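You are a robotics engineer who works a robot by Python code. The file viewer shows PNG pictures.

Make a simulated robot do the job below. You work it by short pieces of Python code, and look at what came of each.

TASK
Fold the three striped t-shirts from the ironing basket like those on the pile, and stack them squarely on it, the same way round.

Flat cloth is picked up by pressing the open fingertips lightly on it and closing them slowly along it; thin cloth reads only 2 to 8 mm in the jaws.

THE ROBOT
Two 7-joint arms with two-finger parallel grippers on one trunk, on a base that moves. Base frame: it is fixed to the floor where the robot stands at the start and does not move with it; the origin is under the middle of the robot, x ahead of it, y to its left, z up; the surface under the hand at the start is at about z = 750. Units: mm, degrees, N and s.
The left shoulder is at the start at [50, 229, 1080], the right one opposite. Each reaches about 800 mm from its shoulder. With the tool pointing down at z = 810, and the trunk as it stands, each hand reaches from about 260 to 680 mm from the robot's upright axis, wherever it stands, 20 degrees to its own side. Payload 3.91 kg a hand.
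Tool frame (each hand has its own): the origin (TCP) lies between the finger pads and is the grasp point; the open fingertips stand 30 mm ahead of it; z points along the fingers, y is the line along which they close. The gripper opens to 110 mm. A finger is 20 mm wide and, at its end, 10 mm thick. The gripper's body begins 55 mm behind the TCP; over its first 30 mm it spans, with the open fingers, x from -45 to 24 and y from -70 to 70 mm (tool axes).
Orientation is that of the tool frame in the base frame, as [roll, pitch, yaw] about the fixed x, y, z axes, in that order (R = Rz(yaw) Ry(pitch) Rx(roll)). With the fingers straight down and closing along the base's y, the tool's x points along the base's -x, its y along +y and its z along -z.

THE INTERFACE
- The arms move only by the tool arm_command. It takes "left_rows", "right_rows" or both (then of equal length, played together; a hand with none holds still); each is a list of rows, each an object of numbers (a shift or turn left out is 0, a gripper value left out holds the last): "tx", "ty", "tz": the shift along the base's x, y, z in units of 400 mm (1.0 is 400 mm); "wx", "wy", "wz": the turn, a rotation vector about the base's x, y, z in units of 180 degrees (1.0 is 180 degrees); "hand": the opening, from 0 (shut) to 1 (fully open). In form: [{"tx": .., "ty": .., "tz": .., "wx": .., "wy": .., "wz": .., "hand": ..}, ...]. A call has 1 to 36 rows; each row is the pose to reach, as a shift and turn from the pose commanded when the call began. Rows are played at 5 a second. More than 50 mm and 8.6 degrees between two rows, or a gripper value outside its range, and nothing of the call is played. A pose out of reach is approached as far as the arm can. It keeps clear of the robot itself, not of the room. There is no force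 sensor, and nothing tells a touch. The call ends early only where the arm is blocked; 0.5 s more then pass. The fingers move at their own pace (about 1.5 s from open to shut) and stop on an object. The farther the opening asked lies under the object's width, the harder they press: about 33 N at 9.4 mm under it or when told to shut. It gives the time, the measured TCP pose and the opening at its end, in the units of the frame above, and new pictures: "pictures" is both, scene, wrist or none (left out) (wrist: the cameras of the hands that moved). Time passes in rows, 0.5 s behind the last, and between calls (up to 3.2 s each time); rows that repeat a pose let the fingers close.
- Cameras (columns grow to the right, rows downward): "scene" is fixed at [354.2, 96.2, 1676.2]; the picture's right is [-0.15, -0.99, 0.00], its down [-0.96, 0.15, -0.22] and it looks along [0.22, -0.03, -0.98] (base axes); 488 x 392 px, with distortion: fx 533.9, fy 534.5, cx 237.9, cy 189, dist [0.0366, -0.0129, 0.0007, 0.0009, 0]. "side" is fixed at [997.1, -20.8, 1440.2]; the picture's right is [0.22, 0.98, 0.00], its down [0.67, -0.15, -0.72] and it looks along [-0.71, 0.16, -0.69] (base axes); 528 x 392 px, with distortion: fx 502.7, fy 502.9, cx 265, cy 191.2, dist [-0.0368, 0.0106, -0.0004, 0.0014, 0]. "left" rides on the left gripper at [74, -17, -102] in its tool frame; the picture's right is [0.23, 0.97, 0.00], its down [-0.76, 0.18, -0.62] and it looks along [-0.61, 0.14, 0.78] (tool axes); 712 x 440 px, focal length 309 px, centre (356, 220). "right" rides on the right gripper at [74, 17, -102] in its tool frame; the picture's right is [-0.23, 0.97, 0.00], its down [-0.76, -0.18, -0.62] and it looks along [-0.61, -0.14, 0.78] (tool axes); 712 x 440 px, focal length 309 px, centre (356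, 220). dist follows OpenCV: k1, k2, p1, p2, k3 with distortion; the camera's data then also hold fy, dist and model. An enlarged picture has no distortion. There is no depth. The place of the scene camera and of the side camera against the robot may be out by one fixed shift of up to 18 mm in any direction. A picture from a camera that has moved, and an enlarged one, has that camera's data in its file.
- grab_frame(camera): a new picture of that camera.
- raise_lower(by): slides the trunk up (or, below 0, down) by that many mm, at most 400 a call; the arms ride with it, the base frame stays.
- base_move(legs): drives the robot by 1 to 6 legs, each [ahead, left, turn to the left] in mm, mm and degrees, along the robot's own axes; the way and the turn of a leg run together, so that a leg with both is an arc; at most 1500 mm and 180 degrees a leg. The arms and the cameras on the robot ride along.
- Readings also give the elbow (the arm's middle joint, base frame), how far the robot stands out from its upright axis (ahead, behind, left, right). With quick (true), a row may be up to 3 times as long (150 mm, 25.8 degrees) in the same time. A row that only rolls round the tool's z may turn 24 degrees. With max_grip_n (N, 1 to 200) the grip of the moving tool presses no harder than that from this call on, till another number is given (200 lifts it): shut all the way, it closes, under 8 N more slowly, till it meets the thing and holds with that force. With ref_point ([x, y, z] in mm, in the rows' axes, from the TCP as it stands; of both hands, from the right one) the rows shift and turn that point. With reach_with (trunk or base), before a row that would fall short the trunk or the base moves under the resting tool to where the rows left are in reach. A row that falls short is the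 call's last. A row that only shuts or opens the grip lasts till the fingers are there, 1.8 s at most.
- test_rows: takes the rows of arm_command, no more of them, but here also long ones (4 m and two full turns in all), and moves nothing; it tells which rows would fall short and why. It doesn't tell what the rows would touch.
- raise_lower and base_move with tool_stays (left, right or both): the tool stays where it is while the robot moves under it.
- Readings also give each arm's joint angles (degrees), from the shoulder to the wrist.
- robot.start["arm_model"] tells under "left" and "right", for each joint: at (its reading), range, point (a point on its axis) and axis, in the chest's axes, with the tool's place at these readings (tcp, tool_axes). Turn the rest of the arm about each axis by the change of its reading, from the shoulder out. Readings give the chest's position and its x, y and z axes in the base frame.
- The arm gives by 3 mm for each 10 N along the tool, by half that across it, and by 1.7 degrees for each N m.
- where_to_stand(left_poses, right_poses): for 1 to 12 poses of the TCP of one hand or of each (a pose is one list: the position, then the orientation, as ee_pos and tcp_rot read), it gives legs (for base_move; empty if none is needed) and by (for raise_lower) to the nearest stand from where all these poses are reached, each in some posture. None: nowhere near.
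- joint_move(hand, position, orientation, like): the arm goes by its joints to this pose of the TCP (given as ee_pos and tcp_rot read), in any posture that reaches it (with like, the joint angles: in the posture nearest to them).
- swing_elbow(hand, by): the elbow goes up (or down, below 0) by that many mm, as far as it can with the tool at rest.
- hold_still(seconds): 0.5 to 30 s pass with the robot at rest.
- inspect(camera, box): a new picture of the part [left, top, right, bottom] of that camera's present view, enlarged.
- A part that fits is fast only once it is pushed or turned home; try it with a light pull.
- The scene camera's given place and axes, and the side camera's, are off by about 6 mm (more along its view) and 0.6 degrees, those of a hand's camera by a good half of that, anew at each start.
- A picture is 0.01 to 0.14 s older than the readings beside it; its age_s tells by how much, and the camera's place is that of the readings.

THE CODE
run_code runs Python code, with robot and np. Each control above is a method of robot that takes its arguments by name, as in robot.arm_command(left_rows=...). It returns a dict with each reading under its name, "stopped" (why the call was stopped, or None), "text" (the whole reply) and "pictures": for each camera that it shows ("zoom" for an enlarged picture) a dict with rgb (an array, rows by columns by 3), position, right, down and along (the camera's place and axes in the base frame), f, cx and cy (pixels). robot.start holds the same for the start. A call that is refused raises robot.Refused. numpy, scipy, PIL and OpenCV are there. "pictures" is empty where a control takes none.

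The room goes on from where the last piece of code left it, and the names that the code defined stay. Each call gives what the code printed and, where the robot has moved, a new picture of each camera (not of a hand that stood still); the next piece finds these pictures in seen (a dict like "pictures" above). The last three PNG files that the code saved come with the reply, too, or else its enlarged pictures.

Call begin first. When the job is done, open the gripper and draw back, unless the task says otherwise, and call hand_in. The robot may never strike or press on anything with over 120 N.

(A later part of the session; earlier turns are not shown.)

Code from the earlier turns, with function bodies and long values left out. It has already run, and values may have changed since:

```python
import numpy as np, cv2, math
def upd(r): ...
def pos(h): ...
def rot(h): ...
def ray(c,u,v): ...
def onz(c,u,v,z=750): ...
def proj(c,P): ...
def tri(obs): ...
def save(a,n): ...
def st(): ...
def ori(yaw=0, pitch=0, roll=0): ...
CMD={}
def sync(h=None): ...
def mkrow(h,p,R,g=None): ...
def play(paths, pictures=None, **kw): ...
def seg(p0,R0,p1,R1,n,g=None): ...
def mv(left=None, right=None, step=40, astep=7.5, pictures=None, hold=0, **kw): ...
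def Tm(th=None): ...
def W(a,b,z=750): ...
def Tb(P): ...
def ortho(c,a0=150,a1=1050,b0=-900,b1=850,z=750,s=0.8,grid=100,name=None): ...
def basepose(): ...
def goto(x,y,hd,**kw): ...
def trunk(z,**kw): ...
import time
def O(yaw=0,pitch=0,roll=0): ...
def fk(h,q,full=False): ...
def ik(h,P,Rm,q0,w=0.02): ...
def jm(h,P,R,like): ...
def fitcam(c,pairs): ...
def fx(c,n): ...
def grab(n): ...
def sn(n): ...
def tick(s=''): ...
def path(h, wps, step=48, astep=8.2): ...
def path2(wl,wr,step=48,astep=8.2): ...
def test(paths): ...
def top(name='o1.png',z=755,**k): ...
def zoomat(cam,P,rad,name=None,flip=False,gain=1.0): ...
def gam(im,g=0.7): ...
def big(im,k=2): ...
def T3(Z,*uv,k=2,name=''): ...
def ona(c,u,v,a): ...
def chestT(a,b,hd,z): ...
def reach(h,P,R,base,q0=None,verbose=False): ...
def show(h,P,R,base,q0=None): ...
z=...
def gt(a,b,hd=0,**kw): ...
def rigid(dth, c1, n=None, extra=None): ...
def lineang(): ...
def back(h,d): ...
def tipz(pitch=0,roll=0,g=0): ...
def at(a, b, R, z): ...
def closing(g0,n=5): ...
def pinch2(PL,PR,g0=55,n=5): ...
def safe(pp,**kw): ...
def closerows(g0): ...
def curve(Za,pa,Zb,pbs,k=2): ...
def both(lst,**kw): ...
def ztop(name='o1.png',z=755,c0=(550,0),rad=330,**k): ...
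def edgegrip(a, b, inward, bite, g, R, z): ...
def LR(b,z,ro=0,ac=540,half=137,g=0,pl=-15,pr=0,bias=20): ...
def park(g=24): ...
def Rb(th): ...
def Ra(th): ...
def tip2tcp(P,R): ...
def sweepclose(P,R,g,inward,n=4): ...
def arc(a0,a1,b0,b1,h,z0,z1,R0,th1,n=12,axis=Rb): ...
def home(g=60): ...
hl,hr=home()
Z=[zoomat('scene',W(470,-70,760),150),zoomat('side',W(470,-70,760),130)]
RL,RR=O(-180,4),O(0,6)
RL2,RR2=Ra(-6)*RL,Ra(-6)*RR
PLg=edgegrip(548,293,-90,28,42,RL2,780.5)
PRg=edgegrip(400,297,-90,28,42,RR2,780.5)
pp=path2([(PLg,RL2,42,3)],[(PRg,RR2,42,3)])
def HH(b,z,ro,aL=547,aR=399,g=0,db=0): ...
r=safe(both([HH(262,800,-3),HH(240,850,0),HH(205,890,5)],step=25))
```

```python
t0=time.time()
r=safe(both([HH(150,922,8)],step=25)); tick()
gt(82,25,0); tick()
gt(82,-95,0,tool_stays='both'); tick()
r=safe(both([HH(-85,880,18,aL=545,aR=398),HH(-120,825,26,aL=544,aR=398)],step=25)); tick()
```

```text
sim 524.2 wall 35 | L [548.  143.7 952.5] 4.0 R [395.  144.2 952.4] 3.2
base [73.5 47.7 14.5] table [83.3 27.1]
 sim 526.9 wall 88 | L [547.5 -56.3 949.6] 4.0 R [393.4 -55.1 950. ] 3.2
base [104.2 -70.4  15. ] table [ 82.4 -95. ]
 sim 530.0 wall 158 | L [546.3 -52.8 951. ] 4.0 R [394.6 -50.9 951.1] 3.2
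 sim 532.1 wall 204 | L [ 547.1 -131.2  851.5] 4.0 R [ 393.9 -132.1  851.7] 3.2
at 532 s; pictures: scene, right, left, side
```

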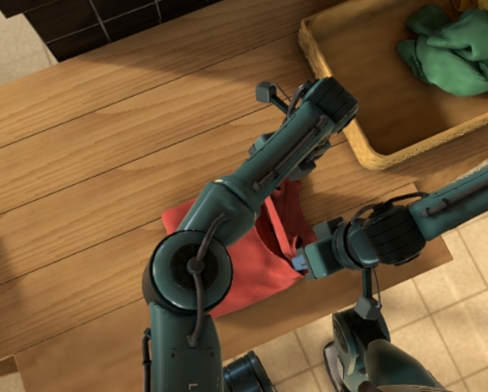

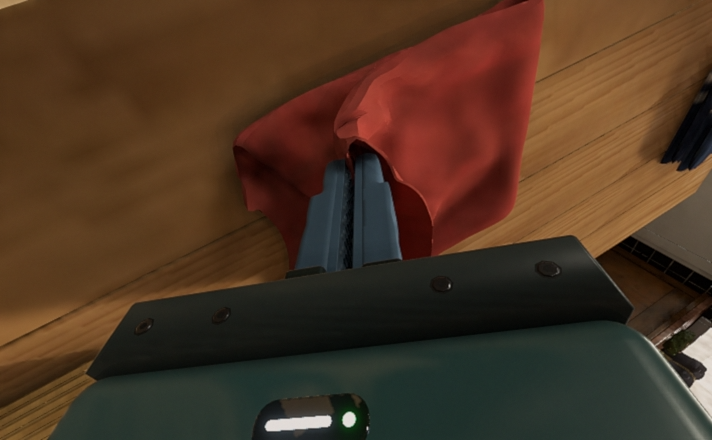

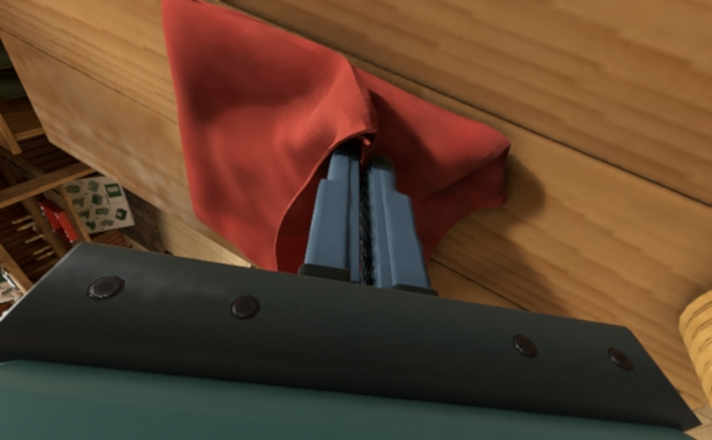

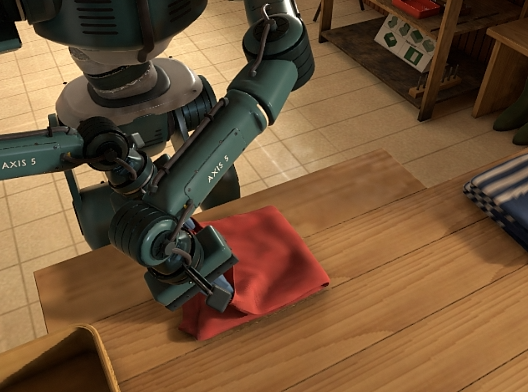

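```python
t0=time.time()
r=safe(both([HH(-140,795,30,aL=544,aR=398),HH(-150,775,32,aL=544,aR=398,db=-3)],step=18),pictures='wrist'); tick()
save(np.hstack([r['pictures']['left']['rgb'],r['pictures']['right']['rgb']]),'a.png')
hl,hr=home()
a1=HH(-178,793,28,aL=544,aR=398,g=14); a2=HH(-185,880,5,aL=550,aR=398,g=14)
pp=path2([(None,None,14),a1[0]+(3,),a2[0],(W(540,60,1000),O(-120,0),60)]+hl,[(None,None,14),a1[1]+(3,),a2[1],(W(400,-300,1000),O(0,0),60)]+hr)
r=safe(pp); tick(); top();
Z=[zoomat('scene',W(470,-70,760),170),zoomat('side',W(470,-70,760),150)]
save(gam(big(Z[1]['rgb'])),'b.png')
```

```text
Traceback (most recent call last):
  File "code96", line 3, in <module>
    r=safe(both([HH(-140,795,30,aL=544,aR=398),HH(-150,775,32,aL=544,aR=398,db=-3)],step=18),pictures='wrist'); tick()
  File "code52", line 6, in safe
    if 'short' in tx: raise RuntimeError('NOT PLAYED: '+tx)
                      ^^^^^^^^^^^^^^^^^^^^^^^^^^^^^^^^^^^^^
RuntimeError: NOT PLAYED: left hand would fall short: row 3, 4, 5 (row 3: joint 2 at its end (1 is at the shoulder); short by 7.0 mm and 1.0 degrees; no clear posture reaches the last pose from here; it does with the base 0.0 mm ahead and -100.0 to the left; it does with the tool turned by [7.0, -25.0, -16.0] degrees about the base axes; with reach_with the robot looks for a place from which the rows are in reach)
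at 532 s; pictures: scene, side
```

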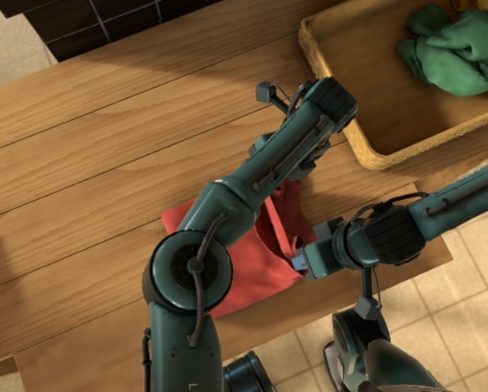

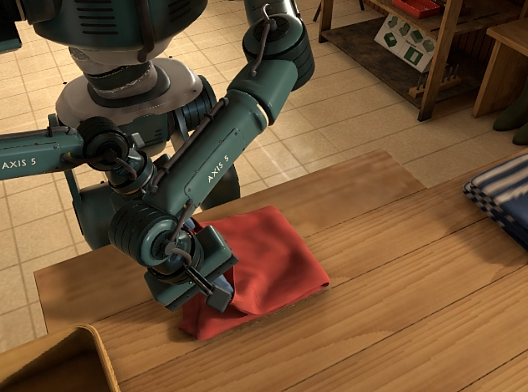

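```python
t0=time.time()
gt(82,-205,0,tool_stays='both'); tick()
r=safe(both([HH(-140,795,30,aL=544,aR=398),HH(-150,775,32,aL=544,aR=398,db=-3)],step=18),pictures='wrist'); tick()
save(np.hstack([r['pictures']['left']['rgb'],r['pictures']['right']['rgb']]),'a.png')
hl,hr=home()
a1=HH(-178,793,28,aL=544,aR=398,g=14); a2=HH(-185,880,5,aL=550,aR=398,g=14)
pp=path2([(None,None,14),a1[0]+(3,),a2[0],(W(540,0,1000),O(-120,0),60)]+hl,[(None,None,14),a1[1]+(3,),a2[1],(W(400,-350,1000),O(0,0),60)]+hr)
r=safe(pp); tick(); gt(82,0,0); top();
Z=[zoomat('scene',W(470,-70,760),170),zoomat('side',W(470,-70,760),150)]
save(gam(big(Z[1]['rgb'])),'b.png')
```

```text
base [ 130.9 -174.8   15.1] table [  81.2 -202.7]
 sim 535.0 wall 68 | L [ 548.3 -129.8  850.3] 4.0 R [ 394.7 -130.4  852.3] 3.2
 sim 536.6 wall 106 | L [ 545.  -170.2  800.6] 4.0 R [ 395.4 -165.   801.6] 3.2
 sim 542.8 wall 151 | L [ 426.8  127.3 1051.7] 59.7 R [ 408.  -525.1 1050.4] 59.9
base [78.1 20.5 14.8] table [80.7 -0.4]
at 545 s; pictures: scene, right, left, side, a.png, o1.png, b.png
```

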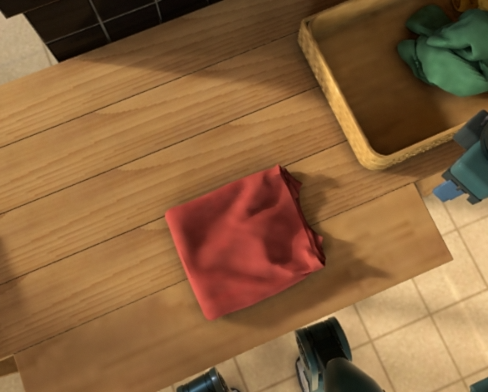

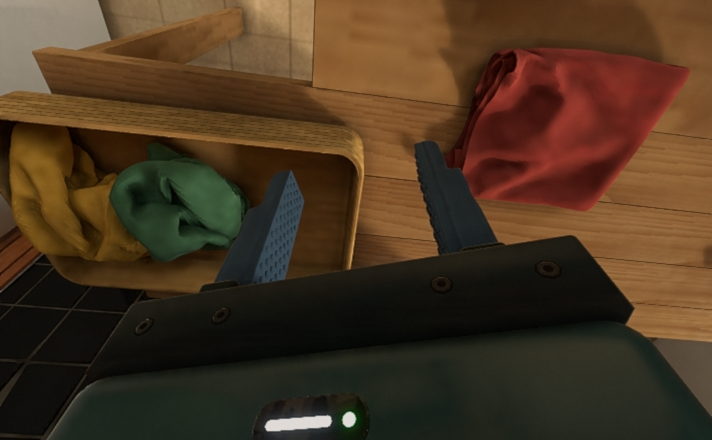

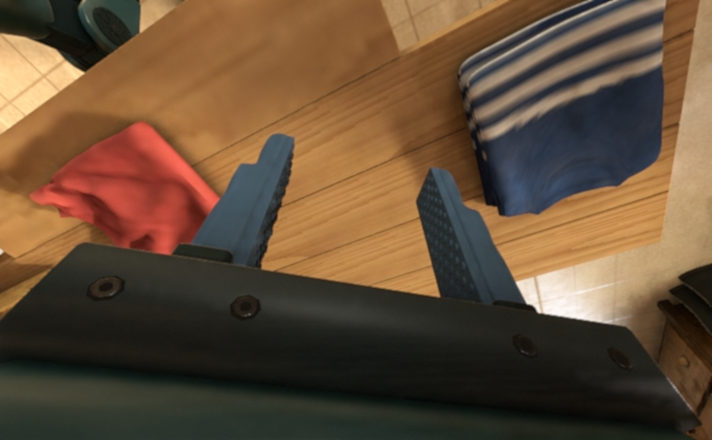

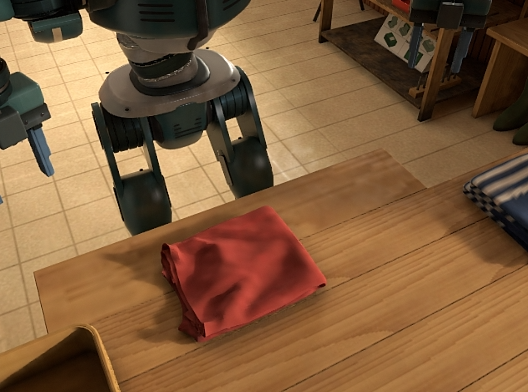

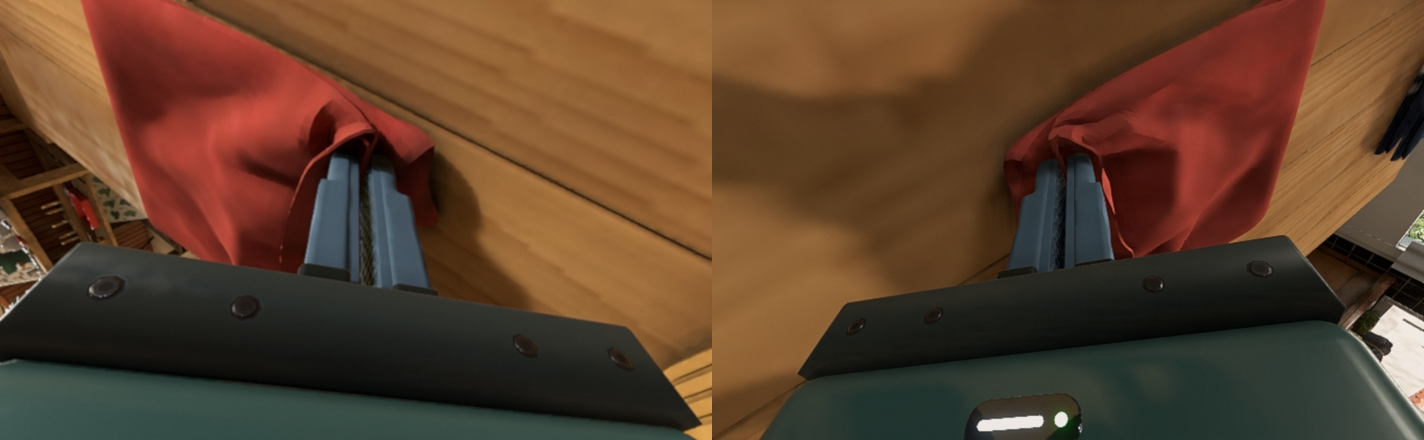

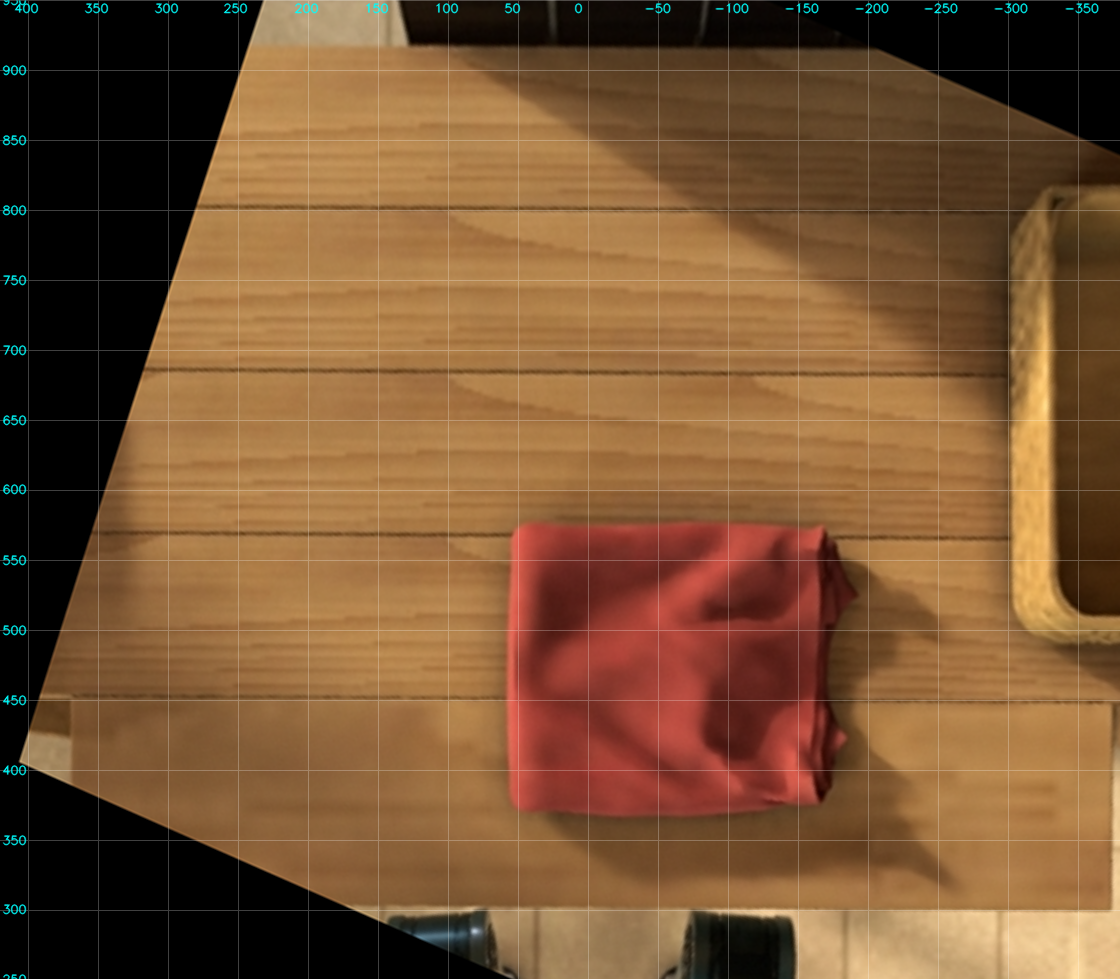

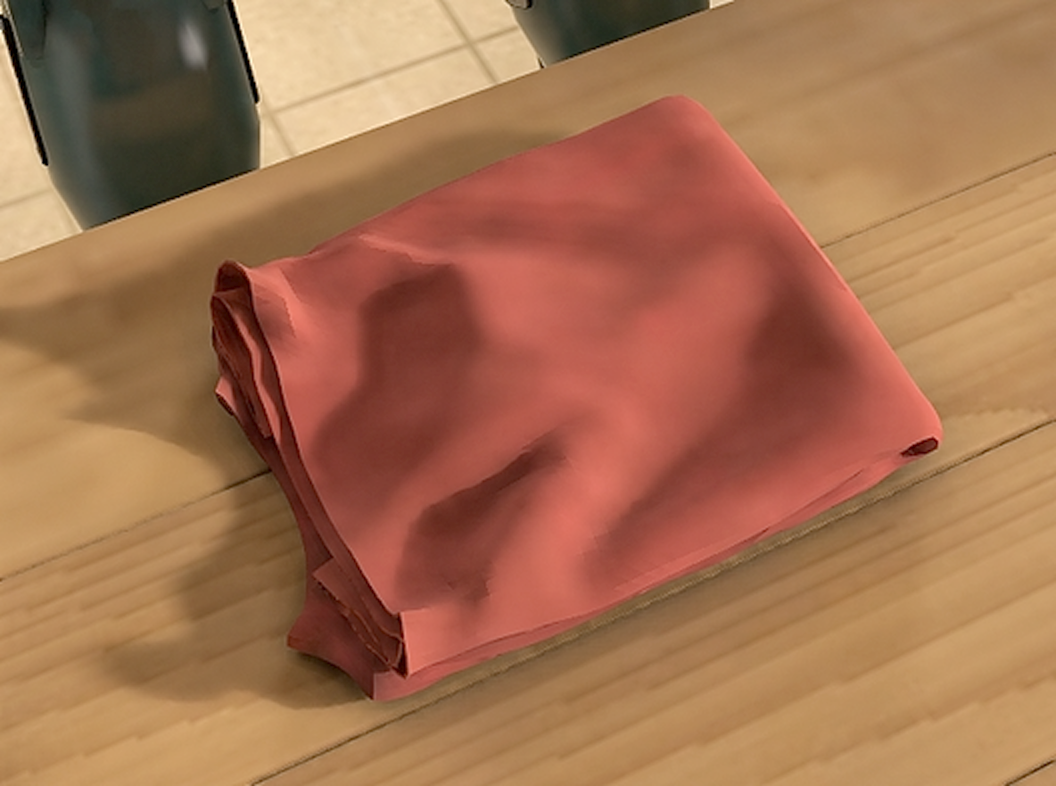

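```python
t0=time.time()
r=safe({'left':path('left',[(W(472,-55,860),O(-90,0),110),(W(472,-55,786),None,110,4)])}); tick()
r=safe({'left':path('left',[(W(472,60,786),O(-180,0),110,14),(W(440,180,786),None,110,6),(W(368,190,786),None,110,5)])}); tick()
r=safe({'left':path('left',[(W(368,190,880),None,110)]+home()[0])}); tick(); top(a0=150);
```

```text
sim 548.3 wall 17 | L [475.  -52.2 789.6] 110.0 R [ 408.7 -325.5 1049.6] 59.9
 sim 553.7 wall 201 | L [370.5 189.7 789.3] 109.9 R [ 408.8 -325.9 1049.5] 59.9
 sim 558.6 wall 269 | L [ 425.6  329.8 1049.3] 59.4 R [ 409.1 -325.8 1049.4] 59.9
at 559 s; pictures: scene, left, side, o1.png
```

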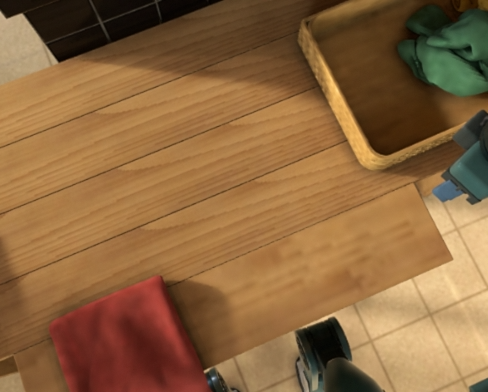

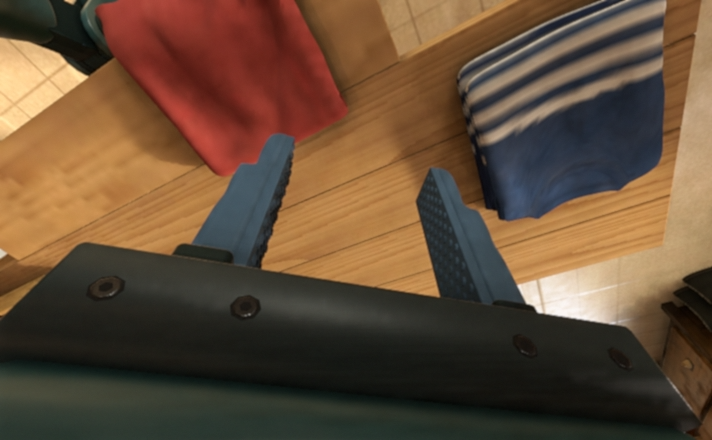

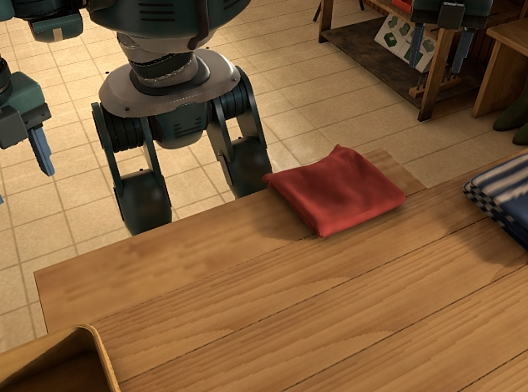

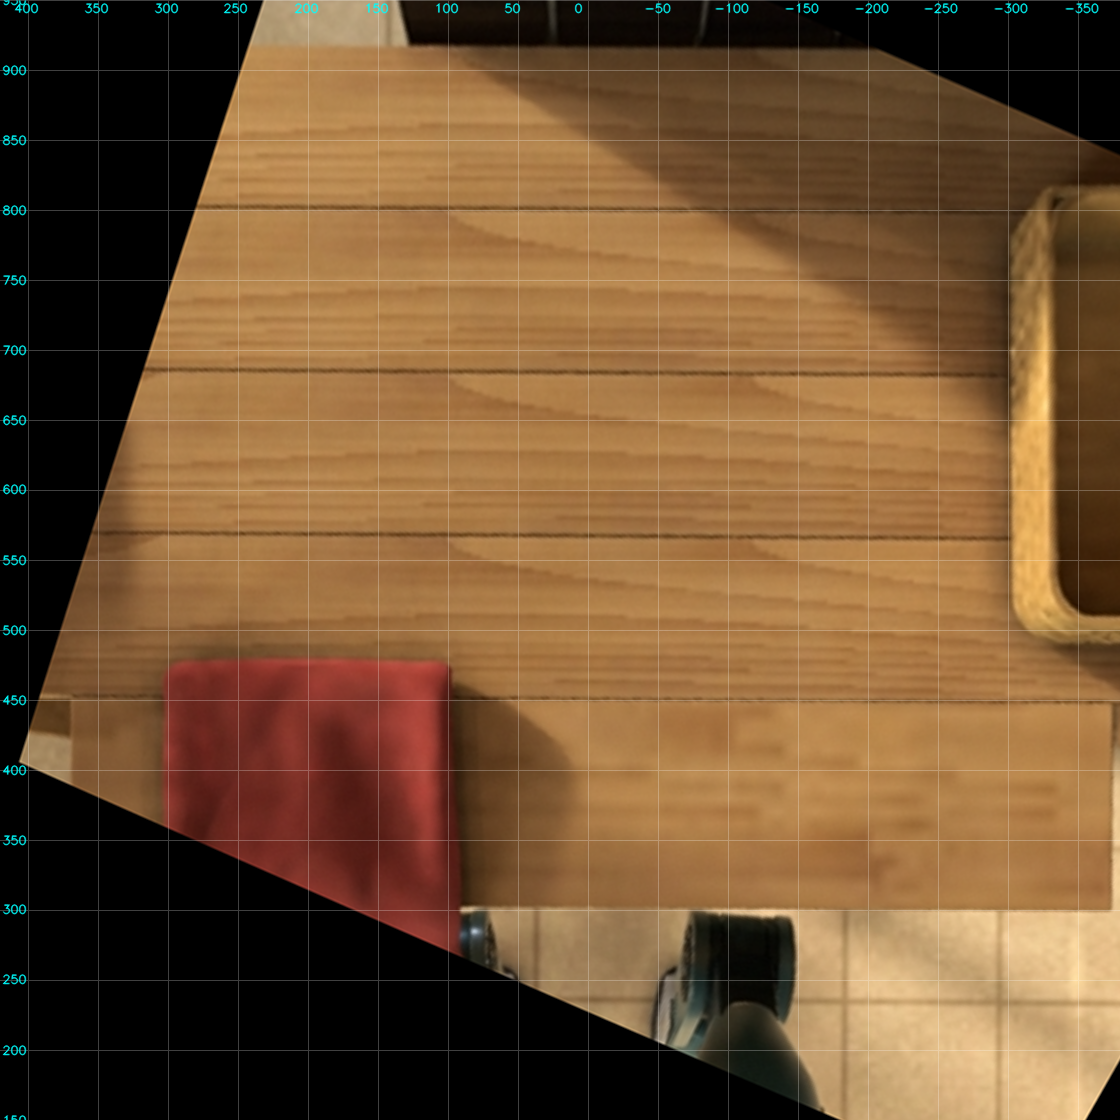

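```python
t0=time.time(); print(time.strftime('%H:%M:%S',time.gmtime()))
gt(-210,195,0); tick()
RLh,RRh=Rb(-80)*O(-90,8),Rb(-80)*O(90,8)
pp=path2([(W(170,400,950),Rb(-30)*O(-90,0),76),(W(150,290,790),RLh,76)],[(W(170,0,950),Rb(-30)*O(90,0),76),(W(150,105,790),RRh,76)])
r=safe(pp); tick(); st()
```

```text
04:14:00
STOPPED: stopped in leg 1: the robot was blocked (the scanner: something stands in the base's way); the commanded pose is now the measured one
base [-205.1  117.8   15.8] table [-167.6  166.9]
 sim 565.4 wall 7 | L [ 172.2  504.7 1047.9] 59.4 R [ 164.7 -150.1 1049.4] 59.9
Traceback (most recent call last):
  File "code99", line 6, in <module>
    r=safe(pp); tick(); st()
  File "code52", line 6, in safe
    if 'short' in tx: raise RuntimeError('NOT PLAYED: '+tx)
                      ^^^^^^^^^^^^^^^^^^^^^^^^^^^^^^^^^^^^^
RuntimeError: NOT PLAYED: left hand would fall short: row 7, 8, 9, 10, 11, 12, 13, 14, 15, 16, 17 (row 7: joint 4 at its end (1 is at the shoulder); short by 3.0 mm and 1.0 degrees; no clear posture reaches the last pose from here; it does with the base -71.0 mm ahead and 71.0 to the left; it does with the tool turned by [-2.0, 15.0, 0.0] degrees about the base axes; with reach_with the robot looks for a place from which the rows are in reach)
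right hand would fall short: row 6, 7, 8, 9, 10, 11, 12, 13, 14, 15, 16, 17 (row 6: joint 4 at its end (1 is at the shoulder); short by 5.0 mm and 2.0 degrees; no clear posture reaches the last pose from here; it does with the base 0.0 mm ahead and 100.0 to the left; it does with the tool turned by [-6.0, 14.0, 0.0] degrees about the base axes; with reach_with the robot looks for a place from which the rows are in reach)
at 565 s; pictures: scene, right, left, side
```

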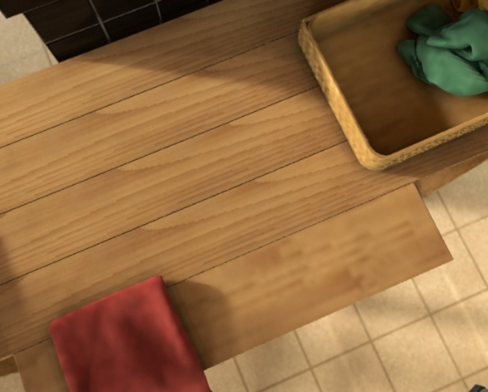

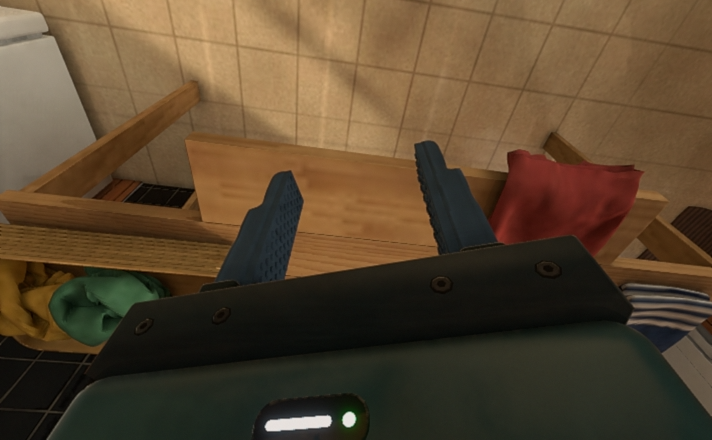

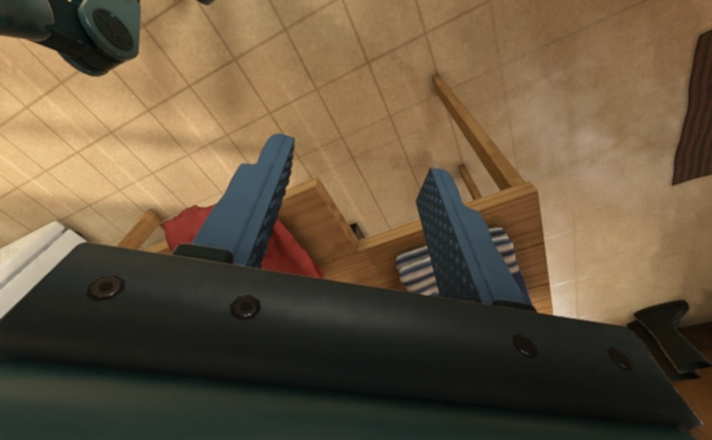

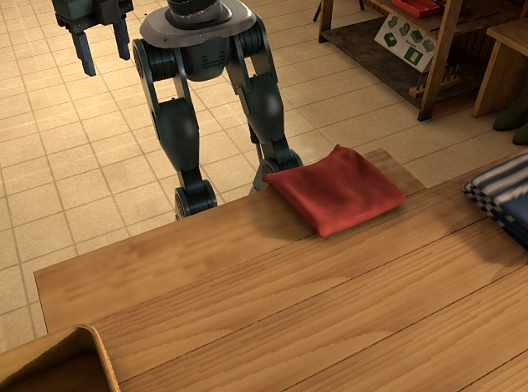

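```python
t0=time.time()
r=safe(path2([(W(20,620,1100),O(-10,-45),60)],[(W(20,-290,1100),O(10,-45),60)])); tick()
z=robot.inspect(camera='side',box=[80,0,420,250])['pictures']['zoom']; save(gam(big(z['rgb'])),'a.png')
```

```text
Traceback (most recent call last):
  File "code100", line 3, in <module>
    r=safe(path2([(W(20,620,1100),O(-10,-45),60)],[(W(20,-290,1100),O(10,-45),60)])); tick()
  File "code52", line 6, in safe
    if 'short' in tx: raise RuntimeError('NOT PLAYED: '+tx)
                      ^^^^^^^^^^^^^^^^^^^^^^^^^^^^^^^^^^^^^
RuntimeError: NOT PLAYED: left hand would fall short: row 4, 5, 6, 7 (row 4: joint 3, 6 at its end (1 is at the shoulder); short by 20.0 mm and 5.0 degrees; another posture of the arm reaches the last pose; with reach_with the robot looks for a place from which the rows are in reach)
right hand would fall short: row 4, 5, 6, 7 (row 4: joint 3, 6 at its end (1 is at the shoulder); short by 30.0 mm and 7.0 degrees; another posture of the arm reaches the last pose; with reach_with the robot looks for a place from which the rows are in reach)
at 565 s; pictures: scene, side
```

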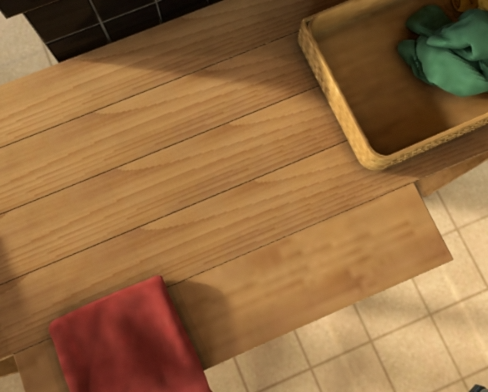

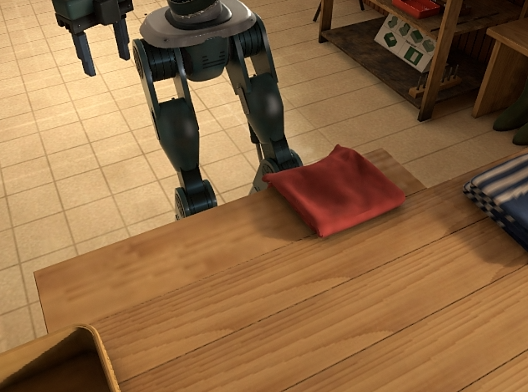

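```python
t0=time.time()
r=safe(path2([(W(260,480,980),O(-150,0),90)],[(W(260,-150,980),O(150,0),90)])); tick()
z=robot.inspect(camera='side',box=[80,0,420,250])['pictures']['zoom']; save(gam(big(z['rgb'])),'a.png')
```

```text
sim 569.2 wall 5 | L [259.7 479.8 980.6] 89.3 R [ 258.6 -150.7  981.3] 90.1
at 569 s; pictures: scene, right, left, side, a.png
```

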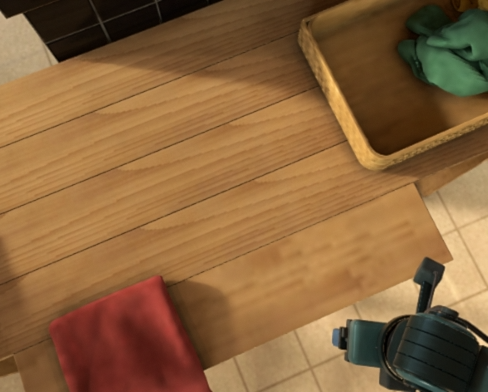

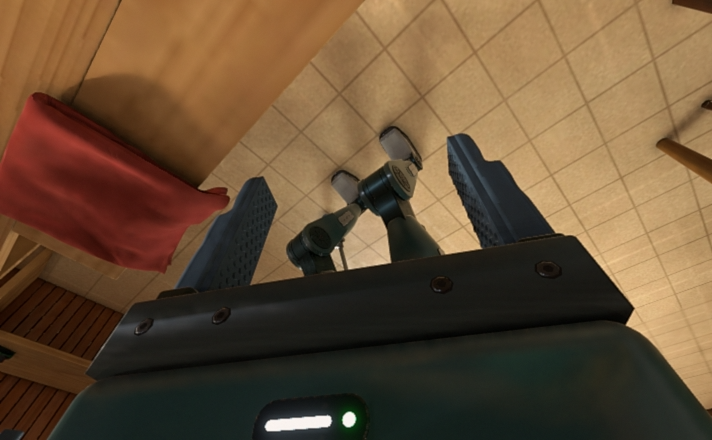

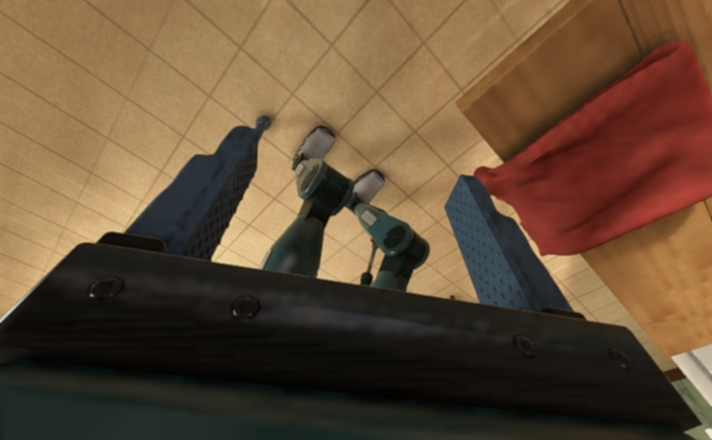

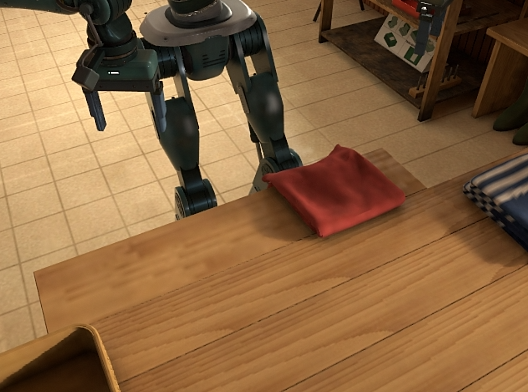

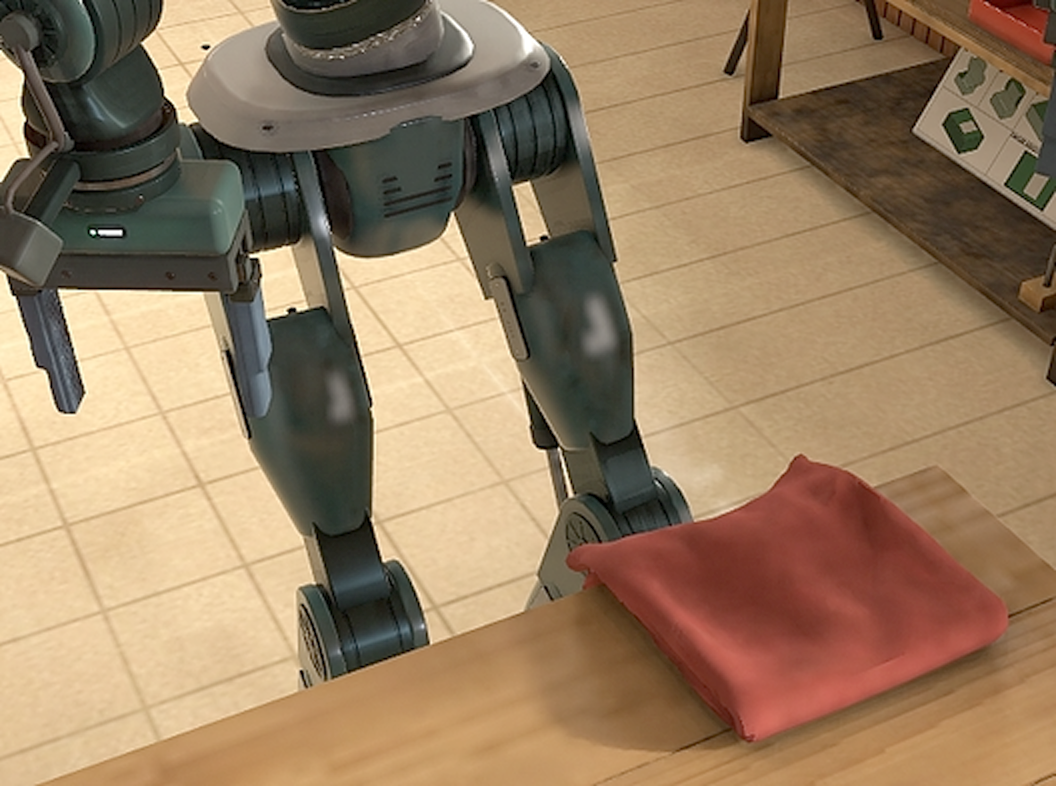

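```python
r=safe({'left':path('left',[(W(230,520,980),O(-150,0),110)])})
c=grab('left'); 
z=robot.inspect(camera='left',box=[200,60,380,190])['pictures']['zoom']; save(gam(big(z['rgb'])),'a.png')
```

```text
at 570 s; pictures: scene, left, side, a.png
```

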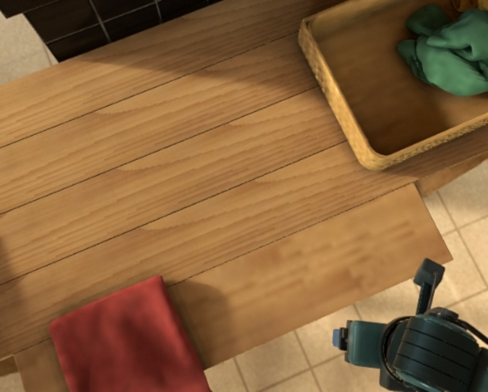

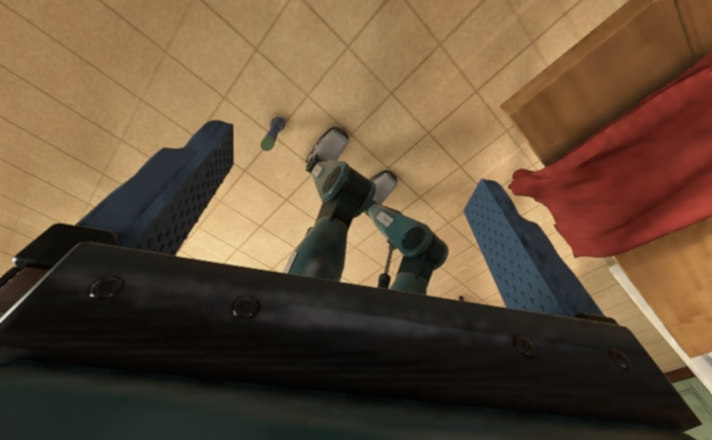

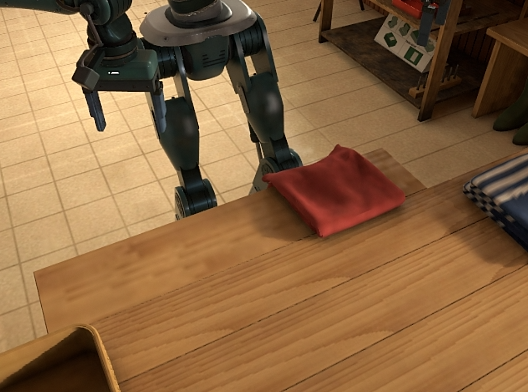

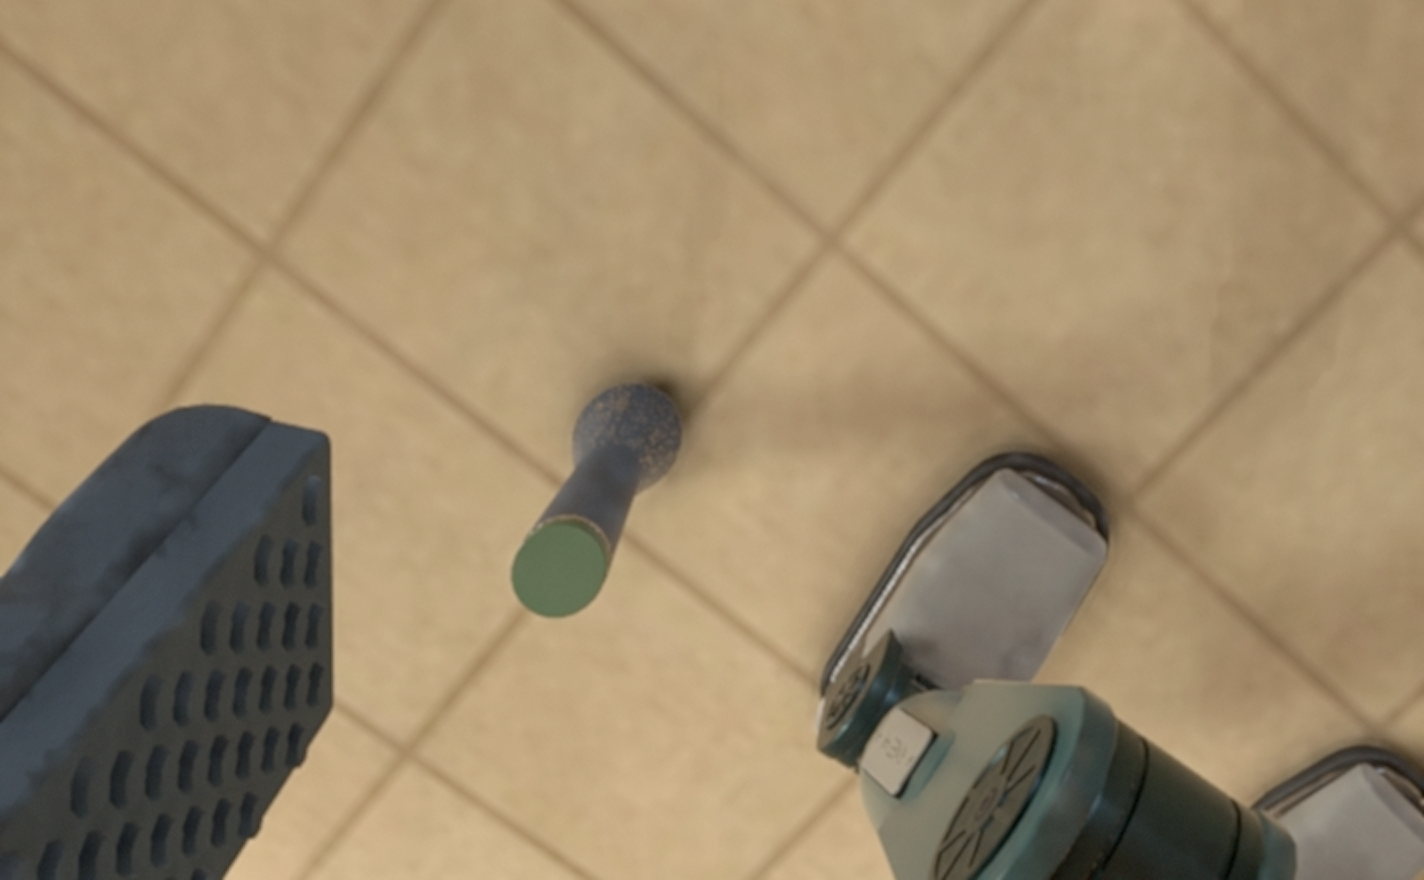

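```python
Pb=onz(z,628/2,435/2,10); print('post foot',Tb(Pb))
p,d=ray(z,560/2,570/2); t=np.dot((Pb-p)[:2],d[:2])/np.dot(d[:2],d[:2]); print('top',Tb(p+d*t))
print('toe',Tb(onz(z,1050/2,475/2,10)))
r=safe(path2([(W(200,560,1000),O(-10,-12),110)],[(W(200,-100,1000),O(-10,-12),110)])); tick()
save(np.hstack([ortho(grab(h),a0=-400,a1=600,b0=-700,b1=1000,z=0,s=0.42) for h in ('left','right')]),'a.png')
```

```text
post foot [-213.6  488.7   10. ]
top [-213.5  488.1  173.4]
toe [-78.4 312.3  10. ]
 sim 574.5 wall 52 | L [198.6 560.8 998.5] 109.9 R [199.2 -99.9 998.6] 109.9
at 574 s; pictures: scene, right, left, side, a.png
```

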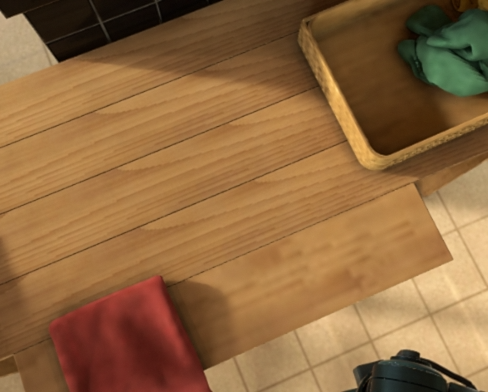

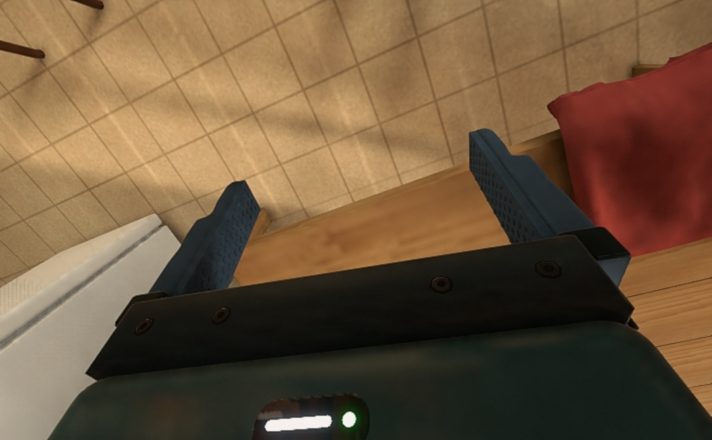

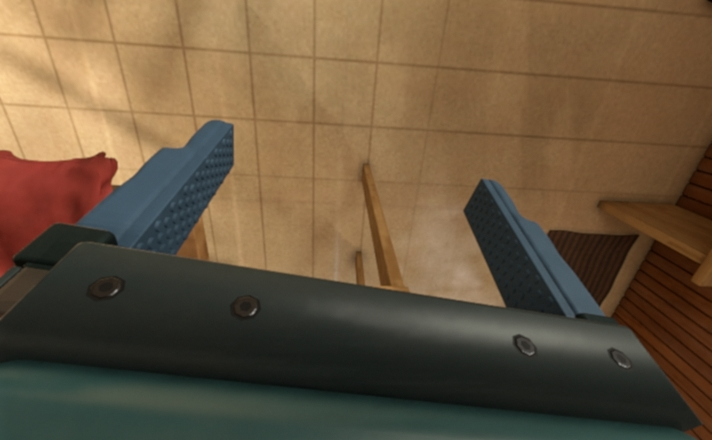

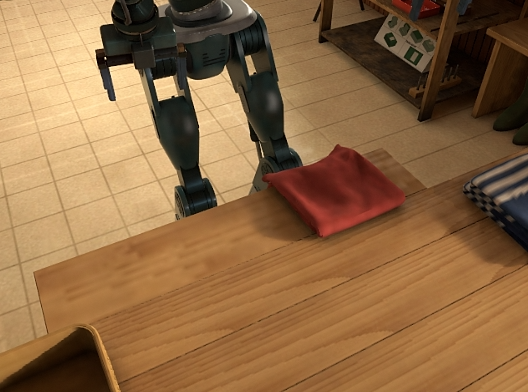

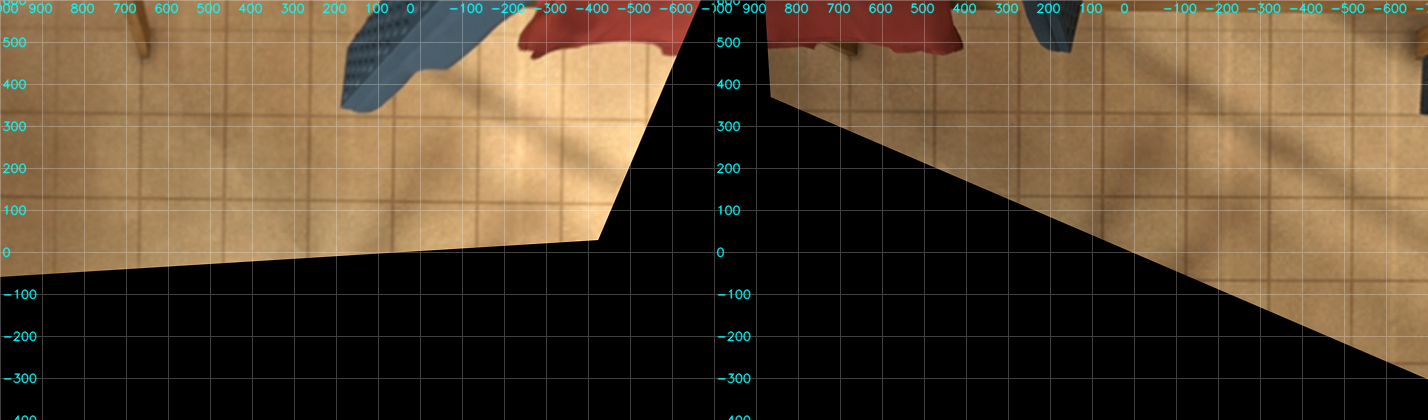

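```python
t0=time.time()
POST=np.array([-214,488])
RLh,RRh=Rb(-72)*O(-90,8),Rb(-72)*O(90,8)
pp=path2([(W(240,430,900),O(-90,5),80),(W(205,400,790),Rb(-55)*O(-90,8),80),(W(195,285,778),RLh,80)],[(W(240,-30,900),O(90,5),80),(W(205,0,790),Rb(-55)*O(90,8),80),(W(195,110,778),RRh,80)])
r=safe(pp); tick(); st()
Z=[zoomat('side',W(290,195,760),130),zoomat('left',W(270,250,760),70),zoomat('right',W(270,140,760),70)]
save(gam(big(Z[0]['rgb'])),'a.png')
```

```text
sim 579.6 wall 7 | L [192.7 278.2 781.3] 80.1 R [194.7 110.8 780.2] 79.8
clock 579.6
left_ee_pos [114.1, 318.6, 781.3]
left_tcp_rot [107.6, 2.4, 97.5]
left_opening 80.1
left_joint angles [40.3, 37.4, -112.2, 112.1, -46.6, -81.8, 24.6]
left_elbow [-112.7, 561.8, 973.5]
right_ee_pos [159.4, 157.4, 780.2]
right_tcp_rot [-107.6, 2.3, -67.5]
right_opening 79.8
right_joint angles [33.1, 30.1, -103.7, 108.3, -46.9, -82.9, 17.3]
right_elbow [86.5, -180.1, 941.2]
robot x, y, heading [-205.2, 117.8, 15.8]
chest position [-205.3, 119.4, 1174.4]
trunk travel left (down, up) [-395.0, 108.0]
at 580 s; pictures: scene, right, left, side, a.png
```

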